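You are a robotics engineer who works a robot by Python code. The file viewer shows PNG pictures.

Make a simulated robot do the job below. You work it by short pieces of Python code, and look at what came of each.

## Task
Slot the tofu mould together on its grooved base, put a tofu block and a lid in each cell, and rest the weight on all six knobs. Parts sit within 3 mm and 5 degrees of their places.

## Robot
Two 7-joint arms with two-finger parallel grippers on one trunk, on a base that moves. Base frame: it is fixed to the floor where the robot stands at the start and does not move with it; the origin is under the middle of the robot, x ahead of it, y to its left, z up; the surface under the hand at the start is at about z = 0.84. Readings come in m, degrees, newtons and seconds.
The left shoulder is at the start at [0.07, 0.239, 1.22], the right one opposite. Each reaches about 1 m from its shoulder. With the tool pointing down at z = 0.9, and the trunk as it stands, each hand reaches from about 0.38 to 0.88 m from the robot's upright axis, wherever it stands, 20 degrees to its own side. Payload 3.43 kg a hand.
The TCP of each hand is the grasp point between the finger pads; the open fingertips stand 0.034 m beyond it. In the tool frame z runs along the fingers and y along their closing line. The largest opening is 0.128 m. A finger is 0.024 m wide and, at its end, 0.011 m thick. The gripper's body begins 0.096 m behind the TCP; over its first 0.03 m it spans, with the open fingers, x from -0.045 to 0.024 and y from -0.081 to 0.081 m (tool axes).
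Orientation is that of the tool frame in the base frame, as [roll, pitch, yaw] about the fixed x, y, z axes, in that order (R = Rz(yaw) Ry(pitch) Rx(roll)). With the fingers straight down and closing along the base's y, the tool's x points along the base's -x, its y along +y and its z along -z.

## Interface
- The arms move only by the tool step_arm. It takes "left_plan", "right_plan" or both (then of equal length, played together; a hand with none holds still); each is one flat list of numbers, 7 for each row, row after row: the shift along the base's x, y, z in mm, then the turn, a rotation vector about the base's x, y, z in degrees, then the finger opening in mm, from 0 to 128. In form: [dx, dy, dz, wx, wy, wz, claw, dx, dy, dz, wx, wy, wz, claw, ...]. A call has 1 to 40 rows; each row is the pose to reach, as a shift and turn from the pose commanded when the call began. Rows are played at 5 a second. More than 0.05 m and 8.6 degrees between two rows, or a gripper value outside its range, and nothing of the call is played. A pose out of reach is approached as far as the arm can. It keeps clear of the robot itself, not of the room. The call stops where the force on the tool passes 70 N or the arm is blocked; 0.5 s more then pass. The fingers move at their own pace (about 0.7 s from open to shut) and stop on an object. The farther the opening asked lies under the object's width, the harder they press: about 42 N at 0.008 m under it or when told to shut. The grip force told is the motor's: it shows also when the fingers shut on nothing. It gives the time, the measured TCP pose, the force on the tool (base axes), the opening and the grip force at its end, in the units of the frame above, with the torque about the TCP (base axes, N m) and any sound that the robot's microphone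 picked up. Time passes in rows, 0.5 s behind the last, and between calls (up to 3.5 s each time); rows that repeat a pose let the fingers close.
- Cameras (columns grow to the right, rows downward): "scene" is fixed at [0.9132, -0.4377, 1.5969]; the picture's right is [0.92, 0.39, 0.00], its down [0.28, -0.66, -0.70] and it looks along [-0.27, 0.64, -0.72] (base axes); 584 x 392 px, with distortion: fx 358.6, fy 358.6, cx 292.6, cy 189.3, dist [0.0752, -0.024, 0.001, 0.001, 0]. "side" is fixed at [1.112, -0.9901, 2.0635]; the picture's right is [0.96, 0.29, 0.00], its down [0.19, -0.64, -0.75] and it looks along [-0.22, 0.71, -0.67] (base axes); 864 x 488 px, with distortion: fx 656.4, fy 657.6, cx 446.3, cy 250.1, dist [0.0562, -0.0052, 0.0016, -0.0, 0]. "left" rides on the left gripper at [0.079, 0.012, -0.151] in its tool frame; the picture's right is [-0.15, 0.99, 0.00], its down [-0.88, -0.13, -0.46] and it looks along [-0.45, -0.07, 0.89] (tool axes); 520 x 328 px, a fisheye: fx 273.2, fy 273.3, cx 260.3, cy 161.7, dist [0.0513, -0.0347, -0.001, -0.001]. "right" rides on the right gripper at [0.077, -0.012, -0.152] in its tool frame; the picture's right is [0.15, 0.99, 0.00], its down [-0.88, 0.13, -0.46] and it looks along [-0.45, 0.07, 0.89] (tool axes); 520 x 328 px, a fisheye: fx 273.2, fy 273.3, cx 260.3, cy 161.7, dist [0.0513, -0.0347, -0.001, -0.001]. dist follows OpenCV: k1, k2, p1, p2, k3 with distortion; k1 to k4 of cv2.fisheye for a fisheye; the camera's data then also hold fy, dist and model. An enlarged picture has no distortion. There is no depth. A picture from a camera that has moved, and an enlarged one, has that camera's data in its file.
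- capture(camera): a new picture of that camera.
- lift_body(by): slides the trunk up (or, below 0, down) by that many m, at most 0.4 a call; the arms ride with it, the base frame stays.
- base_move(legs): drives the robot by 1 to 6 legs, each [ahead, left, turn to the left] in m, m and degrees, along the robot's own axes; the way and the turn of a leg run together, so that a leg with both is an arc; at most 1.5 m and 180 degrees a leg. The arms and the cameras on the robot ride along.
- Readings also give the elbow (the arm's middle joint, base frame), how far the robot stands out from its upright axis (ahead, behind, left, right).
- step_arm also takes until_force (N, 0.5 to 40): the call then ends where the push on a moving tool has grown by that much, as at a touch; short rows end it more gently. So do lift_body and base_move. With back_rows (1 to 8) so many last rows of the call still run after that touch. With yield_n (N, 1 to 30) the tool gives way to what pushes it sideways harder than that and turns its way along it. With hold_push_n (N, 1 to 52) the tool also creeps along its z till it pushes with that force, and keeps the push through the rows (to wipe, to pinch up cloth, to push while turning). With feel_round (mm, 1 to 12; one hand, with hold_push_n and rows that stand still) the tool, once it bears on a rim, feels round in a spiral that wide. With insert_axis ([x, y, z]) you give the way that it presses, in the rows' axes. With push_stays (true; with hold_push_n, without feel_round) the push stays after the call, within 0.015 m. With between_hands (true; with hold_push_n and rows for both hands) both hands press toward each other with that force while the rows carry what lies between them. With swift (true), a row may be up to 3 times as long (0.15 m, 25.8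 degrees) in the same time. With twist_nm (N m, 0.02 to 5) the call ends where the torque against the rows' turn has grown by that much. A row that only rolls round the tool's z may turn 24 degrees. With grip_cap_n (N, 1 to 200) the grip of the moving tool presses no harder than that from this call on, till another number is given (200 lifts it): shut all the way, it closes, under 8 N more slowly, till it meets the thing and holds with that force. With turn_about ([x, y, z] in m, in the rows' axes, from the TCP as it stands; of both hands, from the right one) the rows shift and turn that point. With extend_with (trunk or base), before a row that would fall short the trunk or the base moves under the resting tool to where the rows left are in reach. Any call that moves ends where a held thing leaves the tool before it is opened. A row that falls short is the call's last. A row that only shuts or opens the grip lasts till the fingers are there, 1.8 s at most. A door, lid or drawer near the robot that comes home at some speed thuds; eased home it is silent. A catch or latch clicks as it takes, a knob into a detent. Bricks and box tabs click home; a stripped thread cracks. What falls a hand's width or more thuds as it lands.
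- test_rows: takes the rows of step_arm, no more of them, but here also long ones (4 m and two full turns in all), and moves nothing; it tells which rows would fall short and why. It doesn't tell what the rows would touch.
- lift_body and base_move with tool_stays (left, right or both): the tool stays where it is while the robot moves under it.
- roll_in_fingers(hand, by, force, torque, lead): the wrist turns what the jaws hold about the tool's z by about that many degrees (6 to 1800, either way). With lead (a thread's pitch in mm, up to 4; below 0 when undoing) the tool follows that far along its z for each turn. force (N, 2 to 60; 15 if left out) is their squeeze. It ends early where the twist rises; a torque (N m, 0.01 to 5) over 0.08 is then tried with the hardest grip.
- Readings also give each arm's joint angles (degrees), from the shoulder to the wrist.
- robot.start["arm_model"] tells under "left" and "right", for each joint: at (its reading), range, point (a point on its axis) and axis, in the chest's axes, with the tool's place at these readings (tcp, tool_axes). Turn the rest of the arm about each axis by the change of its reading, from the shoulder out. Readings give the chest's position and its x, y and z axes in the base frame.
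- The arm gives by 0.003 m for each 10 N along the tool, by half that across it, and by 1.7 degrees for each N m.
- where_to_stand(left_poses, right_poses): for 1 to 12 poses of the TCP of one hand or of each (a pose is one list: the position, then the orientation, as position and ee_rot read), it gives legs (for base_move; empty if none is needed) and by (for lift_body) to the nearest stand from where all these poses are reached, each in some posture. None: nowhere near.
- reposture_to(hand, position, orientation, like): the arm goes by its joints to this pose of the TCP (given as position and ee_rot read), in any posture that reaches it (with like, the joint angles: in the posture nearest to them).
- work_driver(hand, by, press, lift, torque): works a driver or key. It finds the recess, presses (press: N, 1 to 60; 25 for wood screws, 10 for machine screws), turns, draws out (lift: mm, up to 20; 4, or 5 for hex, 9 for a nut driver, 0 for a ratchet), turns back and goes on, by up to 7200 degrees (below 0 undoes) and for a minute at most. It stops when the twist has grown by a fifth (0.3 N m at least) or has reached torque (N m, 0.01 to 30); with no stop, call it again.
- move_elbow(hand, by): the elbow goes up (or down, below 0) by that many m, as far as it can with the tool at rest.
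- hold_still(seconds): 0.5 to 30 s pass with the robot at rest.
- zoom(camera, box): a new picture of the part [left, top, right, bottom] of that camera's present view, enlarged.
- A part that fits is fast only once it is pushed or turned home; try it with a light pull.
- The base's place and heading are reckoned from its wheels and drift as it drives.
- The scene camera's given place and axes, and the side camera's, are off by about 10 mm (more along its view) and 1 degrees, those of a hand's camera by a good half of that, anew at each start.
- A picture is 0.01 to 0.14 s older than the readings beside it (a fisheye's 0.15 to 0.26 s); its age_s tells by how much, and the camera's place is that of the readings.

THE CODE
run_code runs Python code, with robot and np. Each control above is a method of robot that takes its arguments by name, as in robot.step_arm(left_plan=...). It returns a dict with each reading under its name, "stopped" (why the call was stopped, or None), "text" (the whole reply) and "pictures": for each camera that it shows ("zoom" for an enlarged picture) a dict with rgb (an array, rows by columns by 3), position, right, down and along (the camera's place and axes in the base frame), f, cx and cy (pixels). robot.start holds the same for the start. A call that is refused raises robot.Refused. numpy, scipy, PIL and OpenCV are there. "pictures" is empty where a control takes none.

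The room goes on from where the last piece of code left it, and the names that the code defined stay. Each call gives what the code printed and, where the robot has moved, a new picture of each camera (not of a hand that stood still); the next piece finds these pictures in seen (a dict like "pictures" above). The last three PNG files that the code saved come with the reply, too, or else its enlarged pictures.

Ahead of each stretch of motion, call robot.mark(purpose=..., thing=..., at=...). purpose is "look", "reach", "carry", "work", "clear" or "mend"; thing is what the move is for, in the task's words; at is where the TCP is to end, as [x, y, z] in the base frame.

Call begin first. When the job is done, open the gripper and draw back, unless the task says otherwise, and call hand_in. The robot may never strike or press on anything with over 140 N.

Request:
begin()

```text
The code runs in /workdir/runs/start0.
clock: 0.0
left_position: [0.7537, 0.2407, 1.1398]
left_ee_rot: [-180.0, 0.1, -179.8]
left_contact_force: [0.3, 0.3, 0.6]
left_torque: [0.0, 0.01, 0.0]
left_grip_width: 0.1281
left_grip_force: 0.0
left_joint angles: [109.4, 25.9, -103.8, 60.6, -72.5, 94.0, -146.6]
left_elbow: [0.4489, 0.3967, 1.3458]
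right_position: [0.5984, -0.0624, 1.1624]
right_ee_rot: [180.0, 0.0, -180.0]
right_contact_force: [-1.4, 0.2, -0.5]
right_torque: [0.01, -0.03, 0.03]
right_grip_width: 0.1278
right_grip_force: 0.1
right_joint angles: [104.4, 21.7, -82.6, 92.4, -76.1, 101.7, -106.9]
right_elbow: [0.4621, -0.37, 1.3261]
trunk travel left (down, up): [-0.7, 0.24]
robot x, y, heading: [0.0021, -0.0025, -0.2]
stands out: [0.807, 0.299, 0.48, 0.439]
chest position: [0.0057, 0.0007, 1.2191]
chest axes: [[1.0, 0.0, -0.005], [0.0, 1.0, -0.0004], [0.005, 0.0004, 1.0]]
at 0 s; pictures: scene, right, left, side
```

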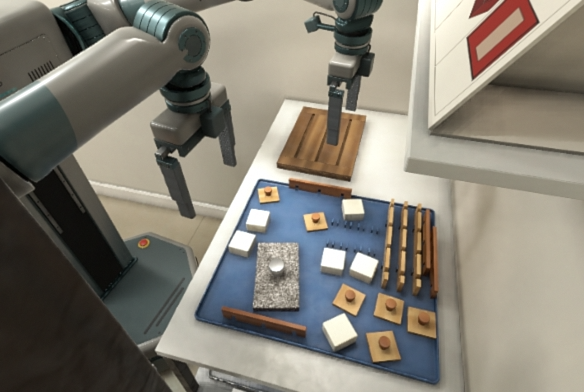

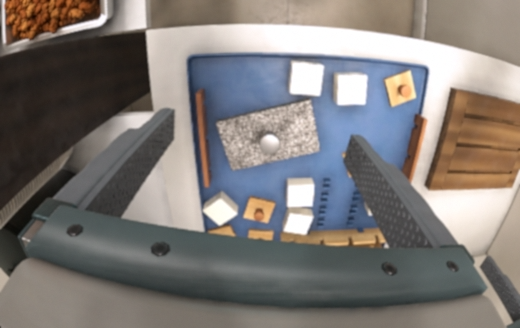

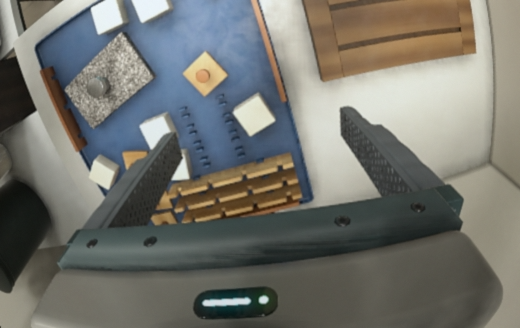

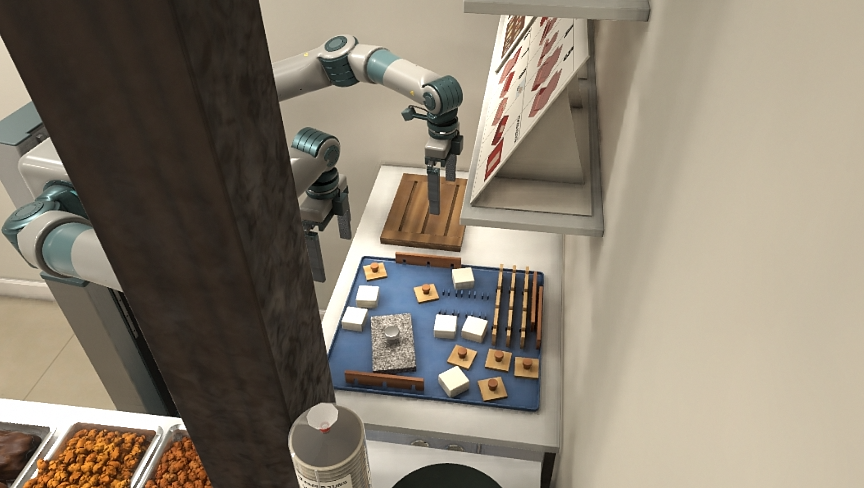

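```python
print(robot.start.keys())
for k,v in robot.start['pictures'].items():
    print(k,{a:b for a,b in v.items() if a!='rgb'})
print(robot.start['arm_model'])
from PIL import Image
import cv2, os
def save(p,name):
    Image.fromarray(np.asarray(p['rgb']).astype(np.uint8)).save(name)
Z={}
def zoom(cam,box,name):
    r=robot.zoom(camera=cam,box=box)
    p=r['pictures']['zoom']; Z[name]=p; save(p,name+'.png')
    print(name,p['rgb'].shape,{a:b for a,b in p.items() if a!='rgb'})
    return p
zoom('scene',[260,90,390,200],'s_base')
zoom('scene',[350,185,470,315],'s_rack')
zoom('scene',[180,165,450,392],'s_tray')
```

```text
dict_keys(['stopped', 'text', 'clock', 'left_position', 'left_ee_rot', 'left_contact_force', 'left_torque', 'left_grip_width', 'left_grip_force', 'left_joint angles', 'left_elbow', 'right_position', 'right_ee_rot', 'right_contact_force', 'right_torque', 'right_grip_width', 'right_grip_force', 'right_joint angles', 'right_elbow', 'trunk travel left (down, up)', 'robot x, y, heading', 'stands out', 'chest position', 'chest axes', 'pictures', 'arm_model'])
scene {'position': array([ 0.9132, -0.4377,  1.5969]), 'right': array([0.9212, 0.389 , 0.    ]), 'down': array([ 0.2793, -0.6615, -0.696 ]), 'along': array([-0.2708,  0.6412, -0.718 ]), 'f': 358.6, 'cx': 292.6, 'cy': 189.3, 'fy': 358.6, 'dist': array([ 0.0752, -0.024 ,  0.001 ,  0.001 ,  0.    ]), 'model': 'radial', 'age_s': 0.034}
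right {'position': array([ 0.5218, -0.0745,  1.3156]), 'right': array([-1.456e-01,  9.893e-01,  3.000e-04]), 'down': array([0.8814, 0.1297, 0.4543]), 'along': array([ 0.4494,  0.0664, -0.8908]), 'f': 273.2, 'cx': 260.3, 'cy': 161.7, 'fy': 273.3, 'dist': array([ 0.0513, -0.0347, -0.001 , -0.001 ]), 'model': 'fisheye', 'age_s': 0.223}
left {'position': array([0.6751, 0.252 , 1.2899]), 'right': array([0.1445, 0.9895, 0.0013]), 'down': array([ 0.8808, -0.1292,  0.4555]), 'along': array([ 0.4509, -0.0647, -0.8902]), 'f': 273.2, 'cx': 260.3, 'cy': 161.7, 'fy': 273.3, 'dist': array([ 0.0513, -0.0347, -0.001 , -0.001 ]), 'model': 'fisheye', 'age_s': 0.233}
side {'position': array([ 1.112 , -0.9901,  2.0635]), 'right': array([0.9566, 0.2916, 0.    ]), 'down': array([ 0.1943, -0.6374, -0.7456]), 'along': array([-0.2174,  0.7132, -0.6664]), 'f': 656.4, 'cx': 446.3, 'cy': 250.1, 'fy': 657.6, 'dist': array([ 0.0562, -0.0052,  0.0016, -0.    ,  0.    ]), 'model': 'radial', 'age_s': 0.035}
{'left': {'at': [109.43, 25.86, -103.79, 60.62, -72.5, 94.02, -146.65], 'range': [[-66.0, 170.0], [-23.0, 147.0], [-147.0, 147.0], [2.0, 144.0], [-164.0, 164.0], [-115.0, 115.0], [-172.0, 172.0]], 'point': [[0.0639, 0.1628, 0.0008], [0.0639, 0.2389, 0.0008], [0.1728, 0.295, 0.0398], [0.4424, 0.3972, 0.1283], [0.5486, 0.3646, 0.1466], [0.7393, 0.2393, 0.1644], [0.7398, 0.2393, 0.1094]], 'axis': [[0.0, -1.0, -0.0004], [-0.3374, -0.0004, 0.9414], [-0.8471, -0.4361, -0.3038], [0.2298, 0.215, -0.9492], [-0.8332, 0.5475, -0.0777], [0.5488, 0.8359, 0.0054], [-0.0093, -0.0004, 1.0]], 'slides': [False, False, False, False, False, False, False], 'tcp': [0.7415, 0.2394, -0.0716], 'tool_axes': [[-1.0, -0.0011, -0.0093], [-0.0011, 1.0, 0.0003], [0.0093, 0.0004, -1.0]]}, 'right': {'at': [104.41, 21.7, -82.61, 92.37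, -76.06, 101.74, -106.94], 'range': [[-66.0, 170.0], [-23.0, 147.0], [-147.0, 147.0], [2.0, 144.0], [-164.0, 164.0], [-115.0, 115.0], [-172.0, 172.0]], 'point': [[0.0639, -0.1638, 0.0006], [0.0639, -0.24, 0.0006], [0.1794, -0.2875, 0.0309], [0.4594, -0.3683, 0.1086], [0.5198, -0.2783, 0.139], [0.585, -0.0641, 0.1865], [0.5855, -0.064, 0.1315]], 'axis': [[0.0, -1.0, -0.0004], [0.2536, 0.0004, -0.9673], [0.8988, -0.3698, 0.2355], [-0.2975, -0.1199, 0.9472], [0.2846, 0.9358, 0.2079], [-0.9562, 0.2927, -0.009], [0.0099, 0.0016, -0.9999]], 'slides': [False, False, False, False, False, False, False], 'tcp': [0.5873, -0.0638, -0.0495], 'tool_axes': [[-1.0, 0.0015, -0.0099], [0.0015, 1.0, 0.0016], [0.0099, 0.0016, -0.9999]]}}
s_base (391, 584, 3) {'position': array([ 0.9132, -0.4377,  1.5969]), 'right': array([0.9212, 0.389 , 0.    ]), 'down': array([ 0.2793, -0.6615, -0.696 ]), 'along': array([-0.2708,  0.6412, -0.718 ]), 'f': 1282.9, 'cx': 177.1, 'cy': 353.3, 'age_s': 0.034}
s_rack (391, 584, 3) {'position': array([ 0.9132, -0.4377,  1.5969]), 'right': array([0.9212, 0.389 , 0.    ]), 'down': array([ 0.2793, -0.6615, -0.696 ]), 'along': array([-0.2708,  0.6412, -0.718 ]), 'f': 1091.6, 'cx': -59.6, 'cy': 13.1, 'age_s': 0.034}
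s_tray (391, 584, 3) {'position': array([ 0.9132, -0.4377,  1.5969]), 'right': array([0.9212, 0.389 , 0.    ]), 'down': array([ 0.2793, -0.6615, -0.696 ]), 'along': array([-0.2708,  0.6412, -0.718 ]), 'f': 631.0, 'cx': 253.9, 'cy': 42.6, 'age_s': 0.034}
at 0 s; pictures: s_base.png, s_rack.png, s_tray.png
```

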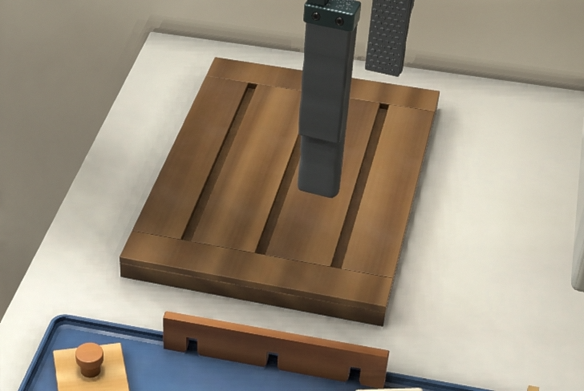

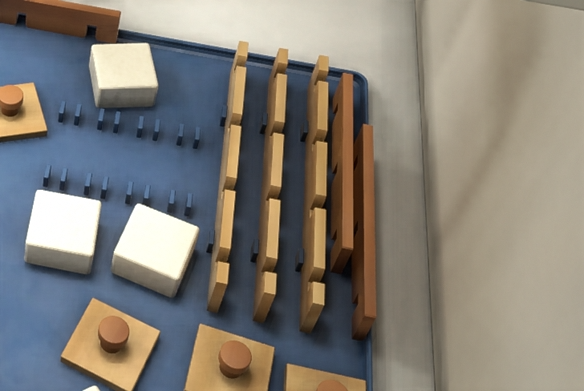

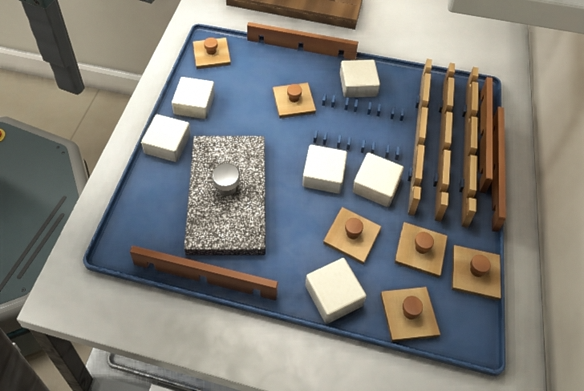

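```python
zoom('side',[470,245,570,365],'d_rack')
zoom('side',[320,245,560,420],'d_tray')
zoom('side',[360,160,490,280],'d_base')
```

```text
d_rack (486, 864, 3) {'position': array([ 1.112 , -0.9901,  2.0635]), 'right': array([0.9566, 0.2916, 0.    ]), 'down': array([ 0.1943, -0.6374, -0.7456]), 'along': array([-0.2174,  0.7132, -0.6664]), 'f': 2670.1, 'cx': 132.9, 'cy': 20.9, 'age_s': 0.035}
d_tray (486, 864, 3) {'position': array([ 1.112 , -0.9901,  2.0635]), 'right': array([0.9566, 0.2916, 0.    ]), 'down': array([ 0.1943, -0.6374, -0.7456]), 'along': array([-0.2174,  0.7132, -0.6664]), 'f': 1835.7, 'cx': 449.4, 'cy': 14.3, 'age_s': 0.035}
d_base (486, 864, 3) {'position': array([ 1.112 , -0.9901,  2.0635]), 'right': array([0.9566, 0.2916, 0.    ]), 'down': array([ 0.1943, -0.6374, -0.7456]), 'along': array([-0.2174,  0.7132, -0.6664]), 'f': 2666.4, 'cx': 518.2, 'cy': 365.1, 'age_s': 0.035}
at 0 s; pictures: d_rack.png, d_tray.png, d_base.png
```

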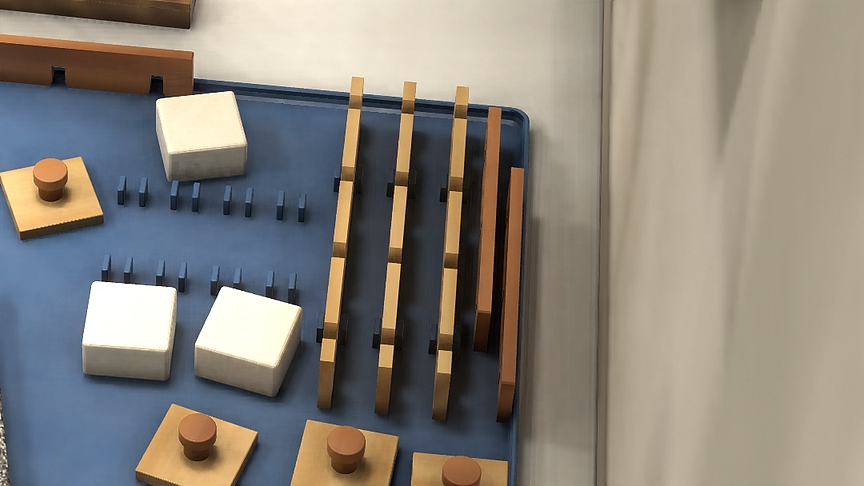

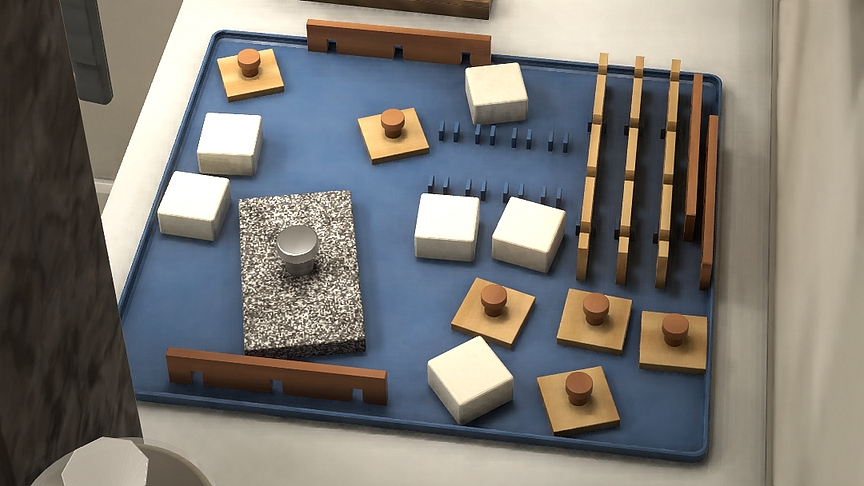

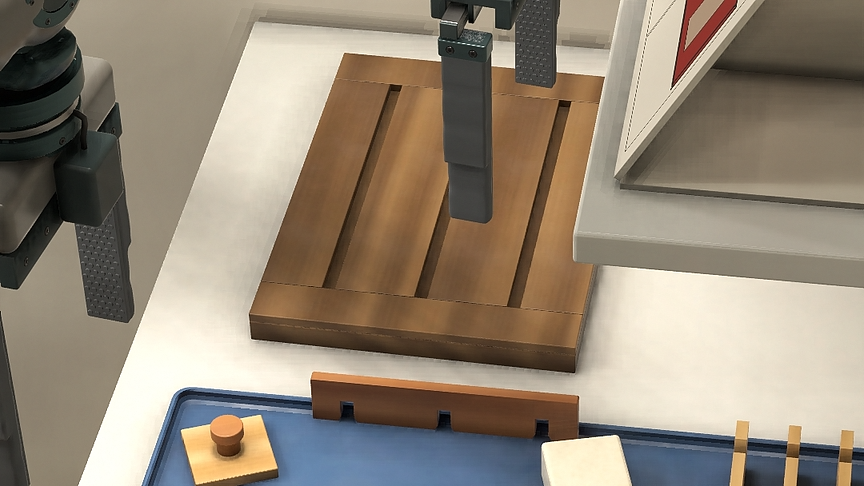

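```python
zoom('left',[140,130,330,260],'l_rack')
zoom('left',[280,0,500,120],'l_base')
zoom('right',[170,40,440,260],'r_tray')
```

```text
l_rack (520, 520, 3) {'position': array([0.6751, 0.252 , 1.2899]), 'right': array([0.1445, 0.9895, 0.0013]), 'down': array([ 0.8808, -0.1292,  0.4555]), 'along': array([ 0.4509, -0.0647, -0.8902]), 'f': 686.4, 'cx': 334.2, 'cy': 165.7, 'age_s': 0.233}
l_base (520, 520, 3) {'position': array([0.6751, 0.252 , 1.2899]), 'right': array([0.1445, 0.9895, 0.0013]), 'down': array([ 0.8808, -0.1292,  0.4555]), 'along': array([ 0.4509, -0.0647, -0.8902]), 'f': 382.7, 'cx': -28.0, 'cy': 473.9, 'age_s': 0.233}
r_tray (520, 520, 3) {'position': array([ 0.5218, -0.0745,  1.3156]), 'right': array([-1.456e-01,  9.893e-01,  3.000e-04]), 'down': array([0.8814, 0.1297, 0.4543]), 'along': array([ 0.4494,  0.0664, -0.8908]), 'f': 439.5, 'cx': 159.6, 'cy': 286.0, 'age_s': 0.223}
at 0 s; pictures: l_rack.png, l_base.png, r_tray.png
```

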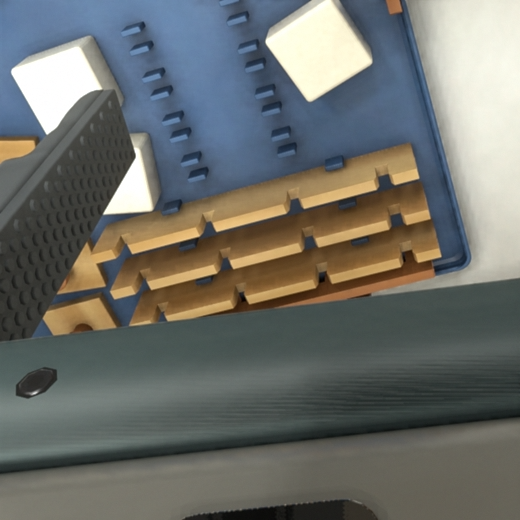

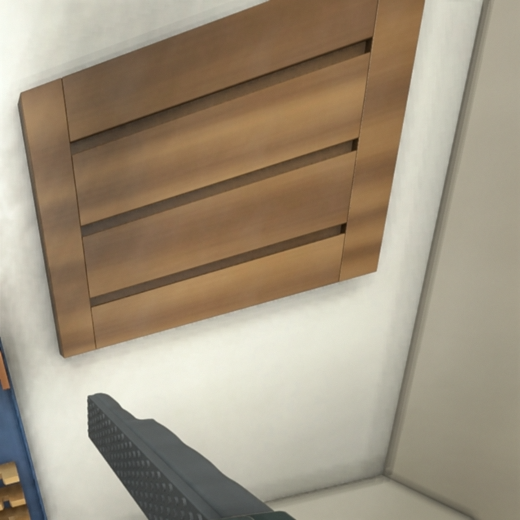

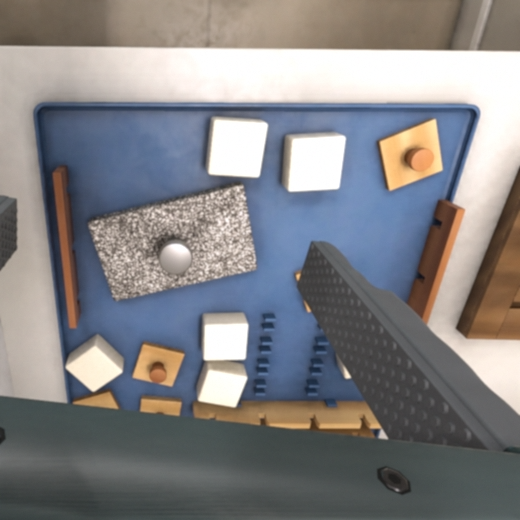

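```python
zoom('side',[335,360,435,405],'d_c1')
zoom('side',[385,240,475,285],'d_c2')
zoom('side',[490,255,560,355],'d_c3')
```

```text
d_c1 (486, 864, 3) {'position': array([ 1.112 , -0.9901,  2.0635]), 'right': array([0.9566, 0.2916, 0.    ]), 'down': array([ 0.1943, -0.6374, -0.7456]), 'along': array([-0.2174,  0.7132, -0.6664]), 'f': 5692.2, 'cx': 961.7, 'cy': -898.4, 'age_s': 0.035}
d_c2 (486, 864, 3) {'position': array([ 1.112 , -0.9901,  2.0635]), 'right': array([0.9566, 0.2916, 0.    ]), 'down': array([ 0.1943, -0.6374, -0.7456]), 'along': array([-0.2174,  0.7132, -0.6664]), 'f': 6302.3, 'cx': 588.5, 'cy': 124.2, 'age_s': 0.035}
d_c3 (486, 864, 3) {'position': array([ 1.112 , -0.9901,  2.0635]), 'right': array([0.9566, 0.2916, 0.    ]), 'down': array([ 0.1943, -0.6374, -0.7456]), 'along': array([-0.2174,  0.7132, -0.6664]), 'f': 3204.6, 'cx': 48.2, 'cy': -23.6, 'age_s': 0.035}
at 0 s; pictures: d_c1.png, d_c2.png, d_c3.png
```

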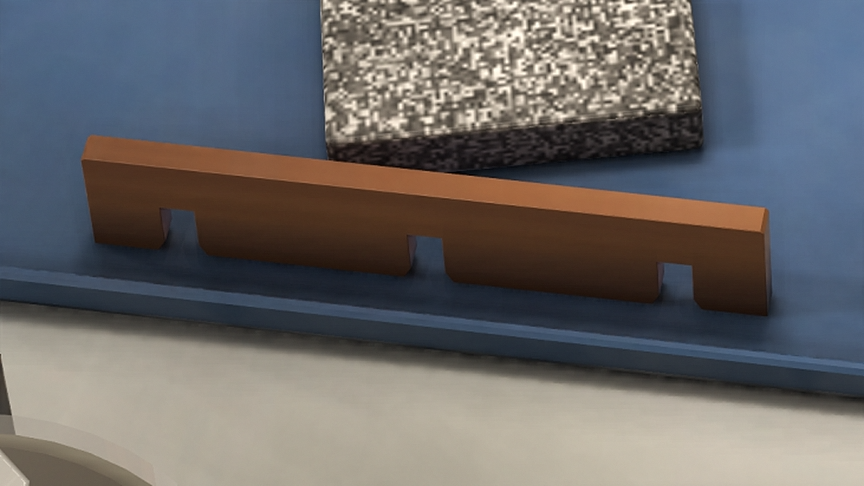

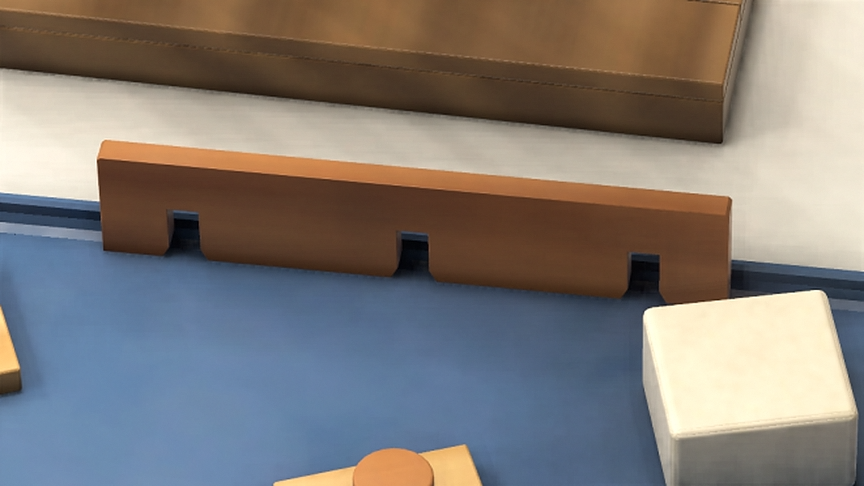

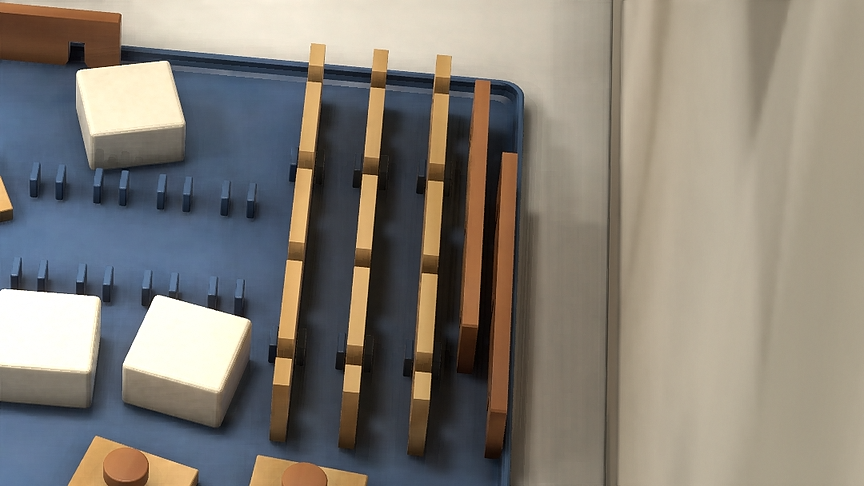

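```python
zoom('right',[170,80,260,200],'r_c1')
zoom('right',[370,90,470,190],'r_c2')
zoom('scene',[405,190,455,305],'s_c3')
```

```text
r_c1 (520, 520, 3) {'position': array([ 0.5218, -0.0745,  1.3156]), 'right': array([-1.456e-01,  9.893e-01,  3.000e-04]), 'down': array([0.8814, 0.1297, 0.4543]), 'along': array([ 0.4494,  0.0664, -0.8908]), 'f': 1123.3, 'cx': 457.2, 'cy': 356.4, 'age_s': 0.223}
r_c2 (520, 520, 3) {'position': array([ 0.5218, -0.0745,  1.3156]), 'right': array([-1.456e-01,  9.893e-01,  3.000e-04]), 'down': array([0.8814, 0.1297, 0.4543]), 'along': array([ 0.4494,  0.0664, -0.8908]), 'f': 952.5, 'cx': -402.1, 'cy': 356.8, 'age_s': 0.223}
s_c3 (391, 584, 3) {'position': array([ 0.9132, -0.4377,  1.5969]), 'right': array([0.9212, 0.389 , 0.    ]), 'down': array([ 0.2793, -0.6615, -0.696 ]), 'along': array([-0.2708,  0.6412, -0.718 ]), 'f': 1239.2, 'cx': -175.6, 'cy': -2.3, 'age_s': 0.034}
at 0 s; pictures: r_c1.png, r_c2.png, s_c3.png
```

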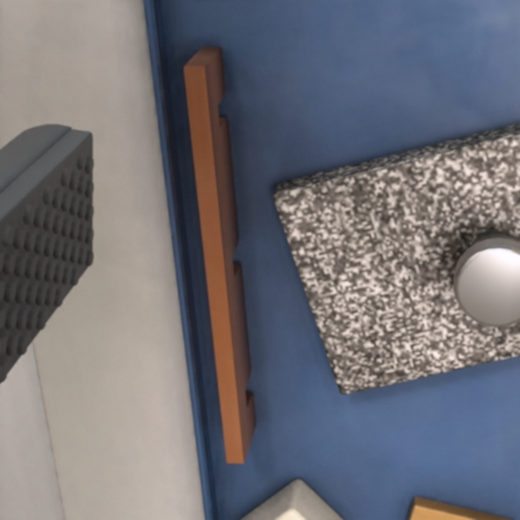

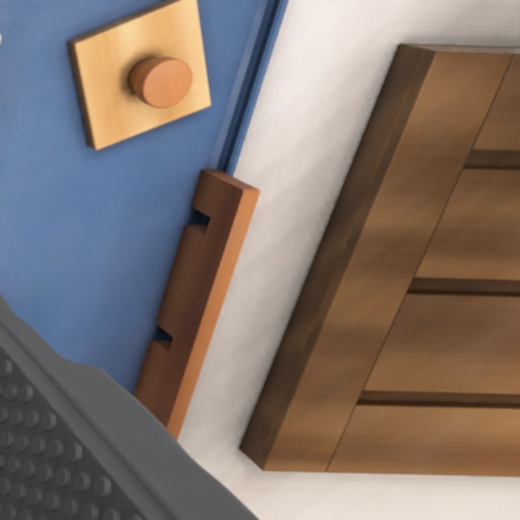

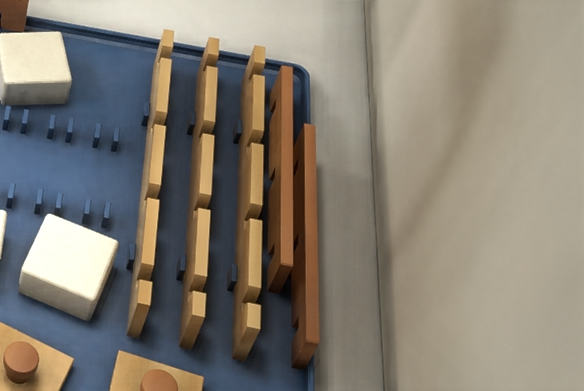

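```python
from scipy.spatial.transform import Rotation as Rot
from scipy.optimize import least_squares
np.set_printoptions(precision=4,suppress=True,linewidth=160)
def camR(p):
    R=np.array([p['right'],p['down'],p['along']],float).T
    u,s,vt=np.linalg.svd(R); return u@vt
def nrm(p,uv):
    u,v=uv
    if 'dist' not in p: 
        return np.array([(u-p['cx'])/p['f'],(v-p['cy'])/p['f'],1.])
    K=np.array([[p['f'],0,p['cx']],[0,p.get('fy',p['f']),p['cy']],[0,0,1]])
    pt=np.array([[[u,v]]],float)
    if p['model']=='fisheye': q=cv2.fisheye.undistortPoints(pt,K,np.array(p['dist']))
    else: q=cv2.undistortPoints(pt,K,np.array(p['dist']))
    return np.array([*q[0,0],1.])
def ray(p,uv):
    d=camR(p)@nrm(p,uv); return np.array(p['position'],float),d/np.linalg.norm(d)
def onz(p,uv,z):
    o,d=ray(p,uv); return o+d*(z-o[2])/d[2]
def tri(obs):
    A=np.zeros((3,3));b=np.zeros(3);rs=[ray(p,uv) for p,uv in obs]
    for o,d in rs:
        M=np.eye(3)-np.outer(d,d);A+=M;b+=M@o
    X=np.linalg.solve(A,b)
    return X,[round(1000*np.linalg.norm(np.cross(X-o,d)),1) for o,d in rs]
S0=robot.start['pictures']
print('base near-left top',tri([(Z['s_base'],(120,258)),(Z['d_base'],(249,313)),(Z['l_base'],(20,93)),(Z['r_c2'],(433,50))]))
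print('base near-right top',tri([(Z['s_base'],(386,306)),(Z['d_base'],(577,347)),(Z['l_base'],(64,357)),(Z['r_c2'],(264,470))]))
print('base far-left top',tri([(Z['s_base'],(216,57)),(Z['d_base'],(345,53))]))
print('base far-right top',tri([(Z['s_base'],(440,91)),(Z['l_base'],(377,271))]))
print('weight knob',tri([(Z['s_tray'],(225,174)),(Z['d_tray'],(297,241)),(Z['r_tray'],(175,258))]))
print('c1 ends',tri([(Z['d_c1'],(85,148)),(Z['r_c1'],(196,65))]),tri([(Z['d_c1'],(765,220)),(Z['r_c1'],(234,463))]))
print('long1 far end',tri([(Z['d_rack'],(357,77)),(Z['s_rack'],(243,41)),(Z['l_rack'],(416,177))]))
print('shelf corner',tri([(S0['scene'],(407,160)),(S0['side'],(462,210))]))
for n,uv in [('c3 far',(494,107)),('c3 near',(482,310)),('c4 far',(517,168)),('c4 near',(507,382)),('l1 near',(327,363)),('l2 near',(384,370)),('l3 near',(442,376))]:
    print(n,onz(Z['d_rack'],uv,0.88))
zoom('side',[440,0,680,260],'d_shelf')
zoom('scene',[380,0,584,220],'s_shelf')
```

```text
base near-left top (array([0.5361, 0.3121, 0.8543]), [np.float64(6.2), np.float64(17.0), np.float64(6.7), np.float64(8.1)])
base near-right top (array([0.7639, 0.338 , 0.8608]), [np.float64(9.8), np.float64(14.9), np.float64(3.0), np.float64(6.1)])
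base far-left top (array([0.5877, 0.379 , 1.0323]), [np.float64(13.3), np.float64(13.3)])
base far-right top (array([0.7312, 0.6611, 0.8544]), [np.float64(4.4), np.float64(4.4)])
weight knob (array([ 0.6977, -0.0367,  0.8861]), [np.float64(5.4), np.float64(10.9), np.float64(7.3)])
c1 ends (array([ 0.6285, -0.1661,  0.8692]), [np.float64(7.3), np.float64(7.3)]) (array([ 0.8062, -0.1401,  0.8773]), [np.float64(7.2), np.float64(7.2)])
long1 far end (array([0.8945, 0.2717, 0.8823]), [np.float64(14.4), np.float64(10.8), np.float64(5.0)])
shelf corner (array([ 0.9126, -0.2595,  1.4593]), [np.float64(5.1), np.float64(5.1)])
c3 far [0.9718 0.2648 0.88  ]
c3 near [0.999  0.0908 0.88  ]
c4 far [0.9964 0.2144 0.88  ]
c4 near [1.0239 0.0401 0.88  ]
l1 near [0.921  0.0238 0.88  ]
l2 near [0.9539 0.0283 0.88  ]
l3 near [0.987  0.0336 0.88  ]
d_shelf (486, 864, 3) {'position': array([ 1.112 , -0.9901,  2.0635]), 'right': array([0.9566, 0.2916, 0.    ]), 'down': array([ 0.1943, -0.6374, -0.7456]), 'along': array([-0.2174,  0.7132, -0.6664]), 'f': 1237.4, 'cx': 219.1, 'cy': 467.7, 'age_s': 0.035}
s_shelf (391, 584, 3) {'position': array([ 0.9132, -0.4377,  1.5969]), 'right': array([0.9212, 0.389 , 0.    ]), 'down': array([ 0.2793, -0.6615, -0.696 ]), 'along': array([-0.2708,  0.6412, -0.718 ]), 'f': 649.9, 'cx': 43.1, 'cy': 336.1, 'age_s': 0.034}
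at 0 s; pictures: d_shelf.png, s_shelf.png
```

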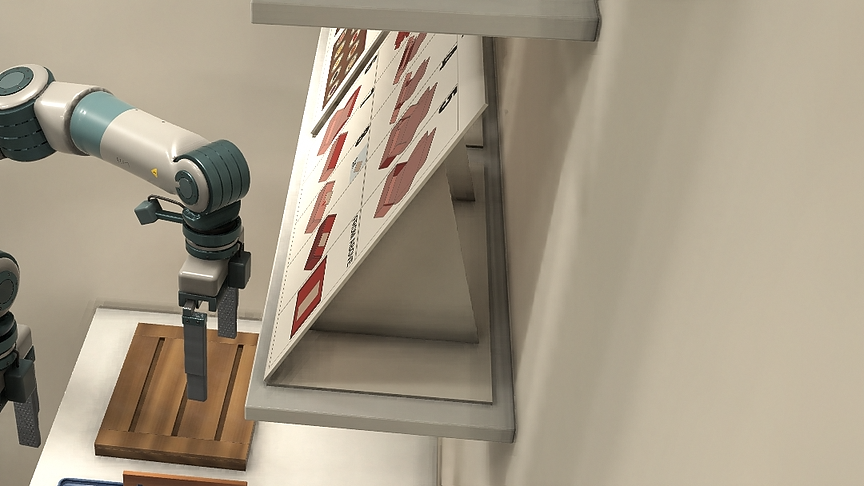

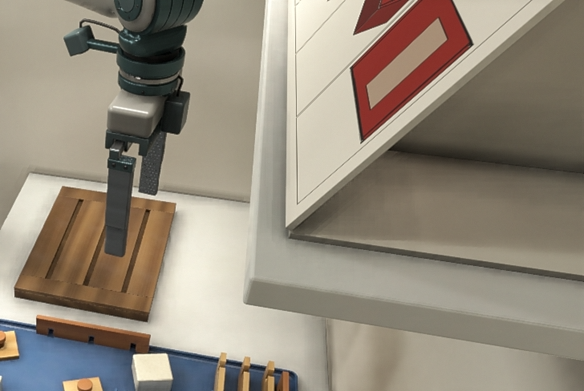

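```python
zoom('side',[490,10,550,75],'d_sheet')
zoom('side',[475,10,595,200],'d_sheet2')
zoom('scene',[60,200,300,392],'s_robotbase')
```

```text
d_sheet (486, 864, 3) {'position': array([ 1.112 , -0.9901,  2.0635]), 'right': array([0.9566, 0.2916, 0.    ]), 'down': array([ 0.1943, -0.6374, -0.7456]), 'along': array([-0.2174,  0.7132, -0.6664]), 'f': 4976.2, 'cx': -123.9, 'cy': 1806.1, 'age_s': 0.035}
d_sheet2 (486, 864, 3) {'position': array([ 1.112 , -0.9901,  2.0635]), 'right': array([0.9566, 0.2916, 0.    ]), 'down': array([ 0.1943, -0.6374, -0.7456]), 'along': array([-0.2174,  0.7132, -0.6664]), 'f': 1694.7, 'cx': 203.7, 'cy': 615.3, 'age_s': 0.035}
s_robotbase (391, 584, 3) {'position': array([ 0.9132, -0.4377,  1.5969]), 'right': array([0.9212, 0.389 , 0.    ]), 'down': array([ 0.2793, -0.6615, -0.696 ]), 'along': array([-0.2708,  0.6412, -0.718 ]), 'f': 746.9, 'cx': 520.7, 'cy': -21.6, 'age_s': 0.034}
at 0 s; pictures: d_sheet.png, d_sheet2.png, s_robotbase.png
```

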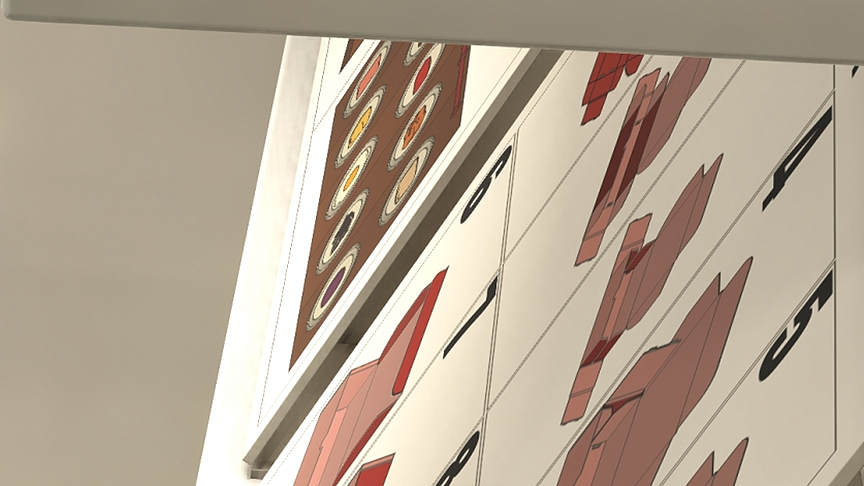

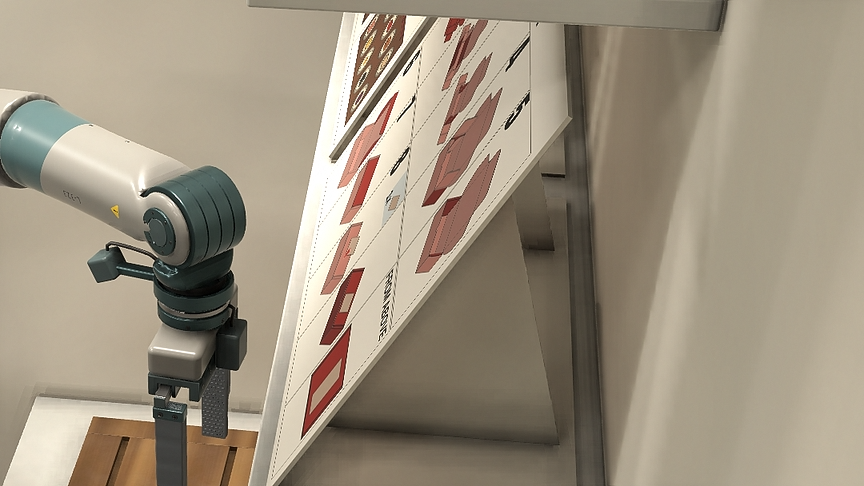

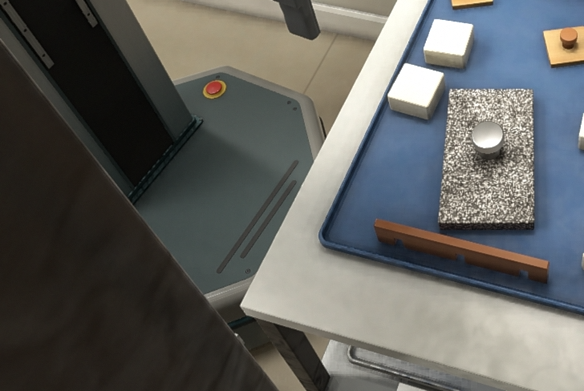

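```python
import time,pickle
SZ={'scene':(584,392),'side':(864,488),'left':(520,328),'right':(520,328)}
def mosaic(cam,box,mag=5,F=None):
    W,H=SZ[cam]
    if cam in('left','right'): tw=th=520/mag
    else: tw,th=W/mag,H/mag
    nx=int(np.ceil((box[2]-box[0])/(tw*0.85))); ny=int(np.ceil((box[3]-box[1])/(th*0.85)))
    xs=np.linspace(box[0],box[2]-tw,nx) if nx>1 else [box[0]]
    ys=np.linspace(box[1],box[3]-th,ny) if ny>1 else [box[1]]
    T=[]
    for y in ys:
        for x in xs:
            b=[int(max(0,x)),int(max(0,y)),int(min(W,x+tw)),int(min(H,y+th))]
            T.append(robot.zoom(camera=cam,box=b)['pictures']['zoom'])
    if F is None: F=np.median([t['f'] for t in T])
    ex=np.array([[(-t['cx'])/t['f'],(-t['cy'])/t['f'],(t['rgb'].shape[1]-1-t['cx'])/t['f'],(t['rgb'].shape[0]-1-t['cy'])/t['f']] for t in T])
    x0,y0=ex[:,0].min(),ex[:,1].min();x1,y1=ex[:,2].max(),ex[:,3].max()
    w,h=int((x1-x0)*F),int((y1-y0)*F);cx,cy=-x0*F,-y0*F
    acc=np.zeros((h,w,3),np.float32);wt=np.zeros((h,w),np.float32)
    for t in T:
        s=F/t['f'];M=np.array([[s,0,cx-s*t['cx']],[0,s,cy-s*t['cy']]])
        hh,ww=t['rgb'].shape[:2]
        m=np.minimum.outer(np.minimum(np.arange(hh),hh-1-np.arange(hh)),np.minimum(np.arange(ww),ww-1-np.arange(ww))).astype(np.float32)
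        m=(np.maximum(m-2,0)/20)**3*s**-2
        a=cv2.warpAffine(t['rgb'].astype(np.float32),M,(w,h),flags=cv2.INTER_LINEAR);m=cv2.warpAffine(m.astype(np.float32),M,(w,h))
        acc+=a*m[...,None];wt+=m
    rgb=(acc/np.maximum(wt,1e-9)[...,None]).clip(0,255).astype(np.uint8)
    p={k:T[0][k] for k in('position','right','down','along')}
    p.update(rgb=rgb,f=F,cx=cx,cy=cy,cam=cam)
    return p
t=time.time()
V={}
V['sc0']=mosaic('scene',[140,40,460,392],6,F=2100)
print(time.time()-t)
V['sd0']=mosaic('side',[290,140,570,425],6,F=3900)
V['l0']=mosaic('left',[20,0,490,240],4,F=1100)
V['r0']=mosaic('right',[40,30,520,260],4,F=1100)
print(time.time()-t,{k:v['rgb'].shape for k,v in V.items()})
for k in ['sc0','l0','r0']: save(V[k],k+'.png')
```

```text
25.125415086746216
93.52903938293457 {'sc0': (2028, 1859, 3), 'sd0': (1683, 1668, 3), 'l0': (1670, 3026, 3), 'r0': (1758, 2972, 3)}
at 0 s; pictures: none, as the robot has not moved
```

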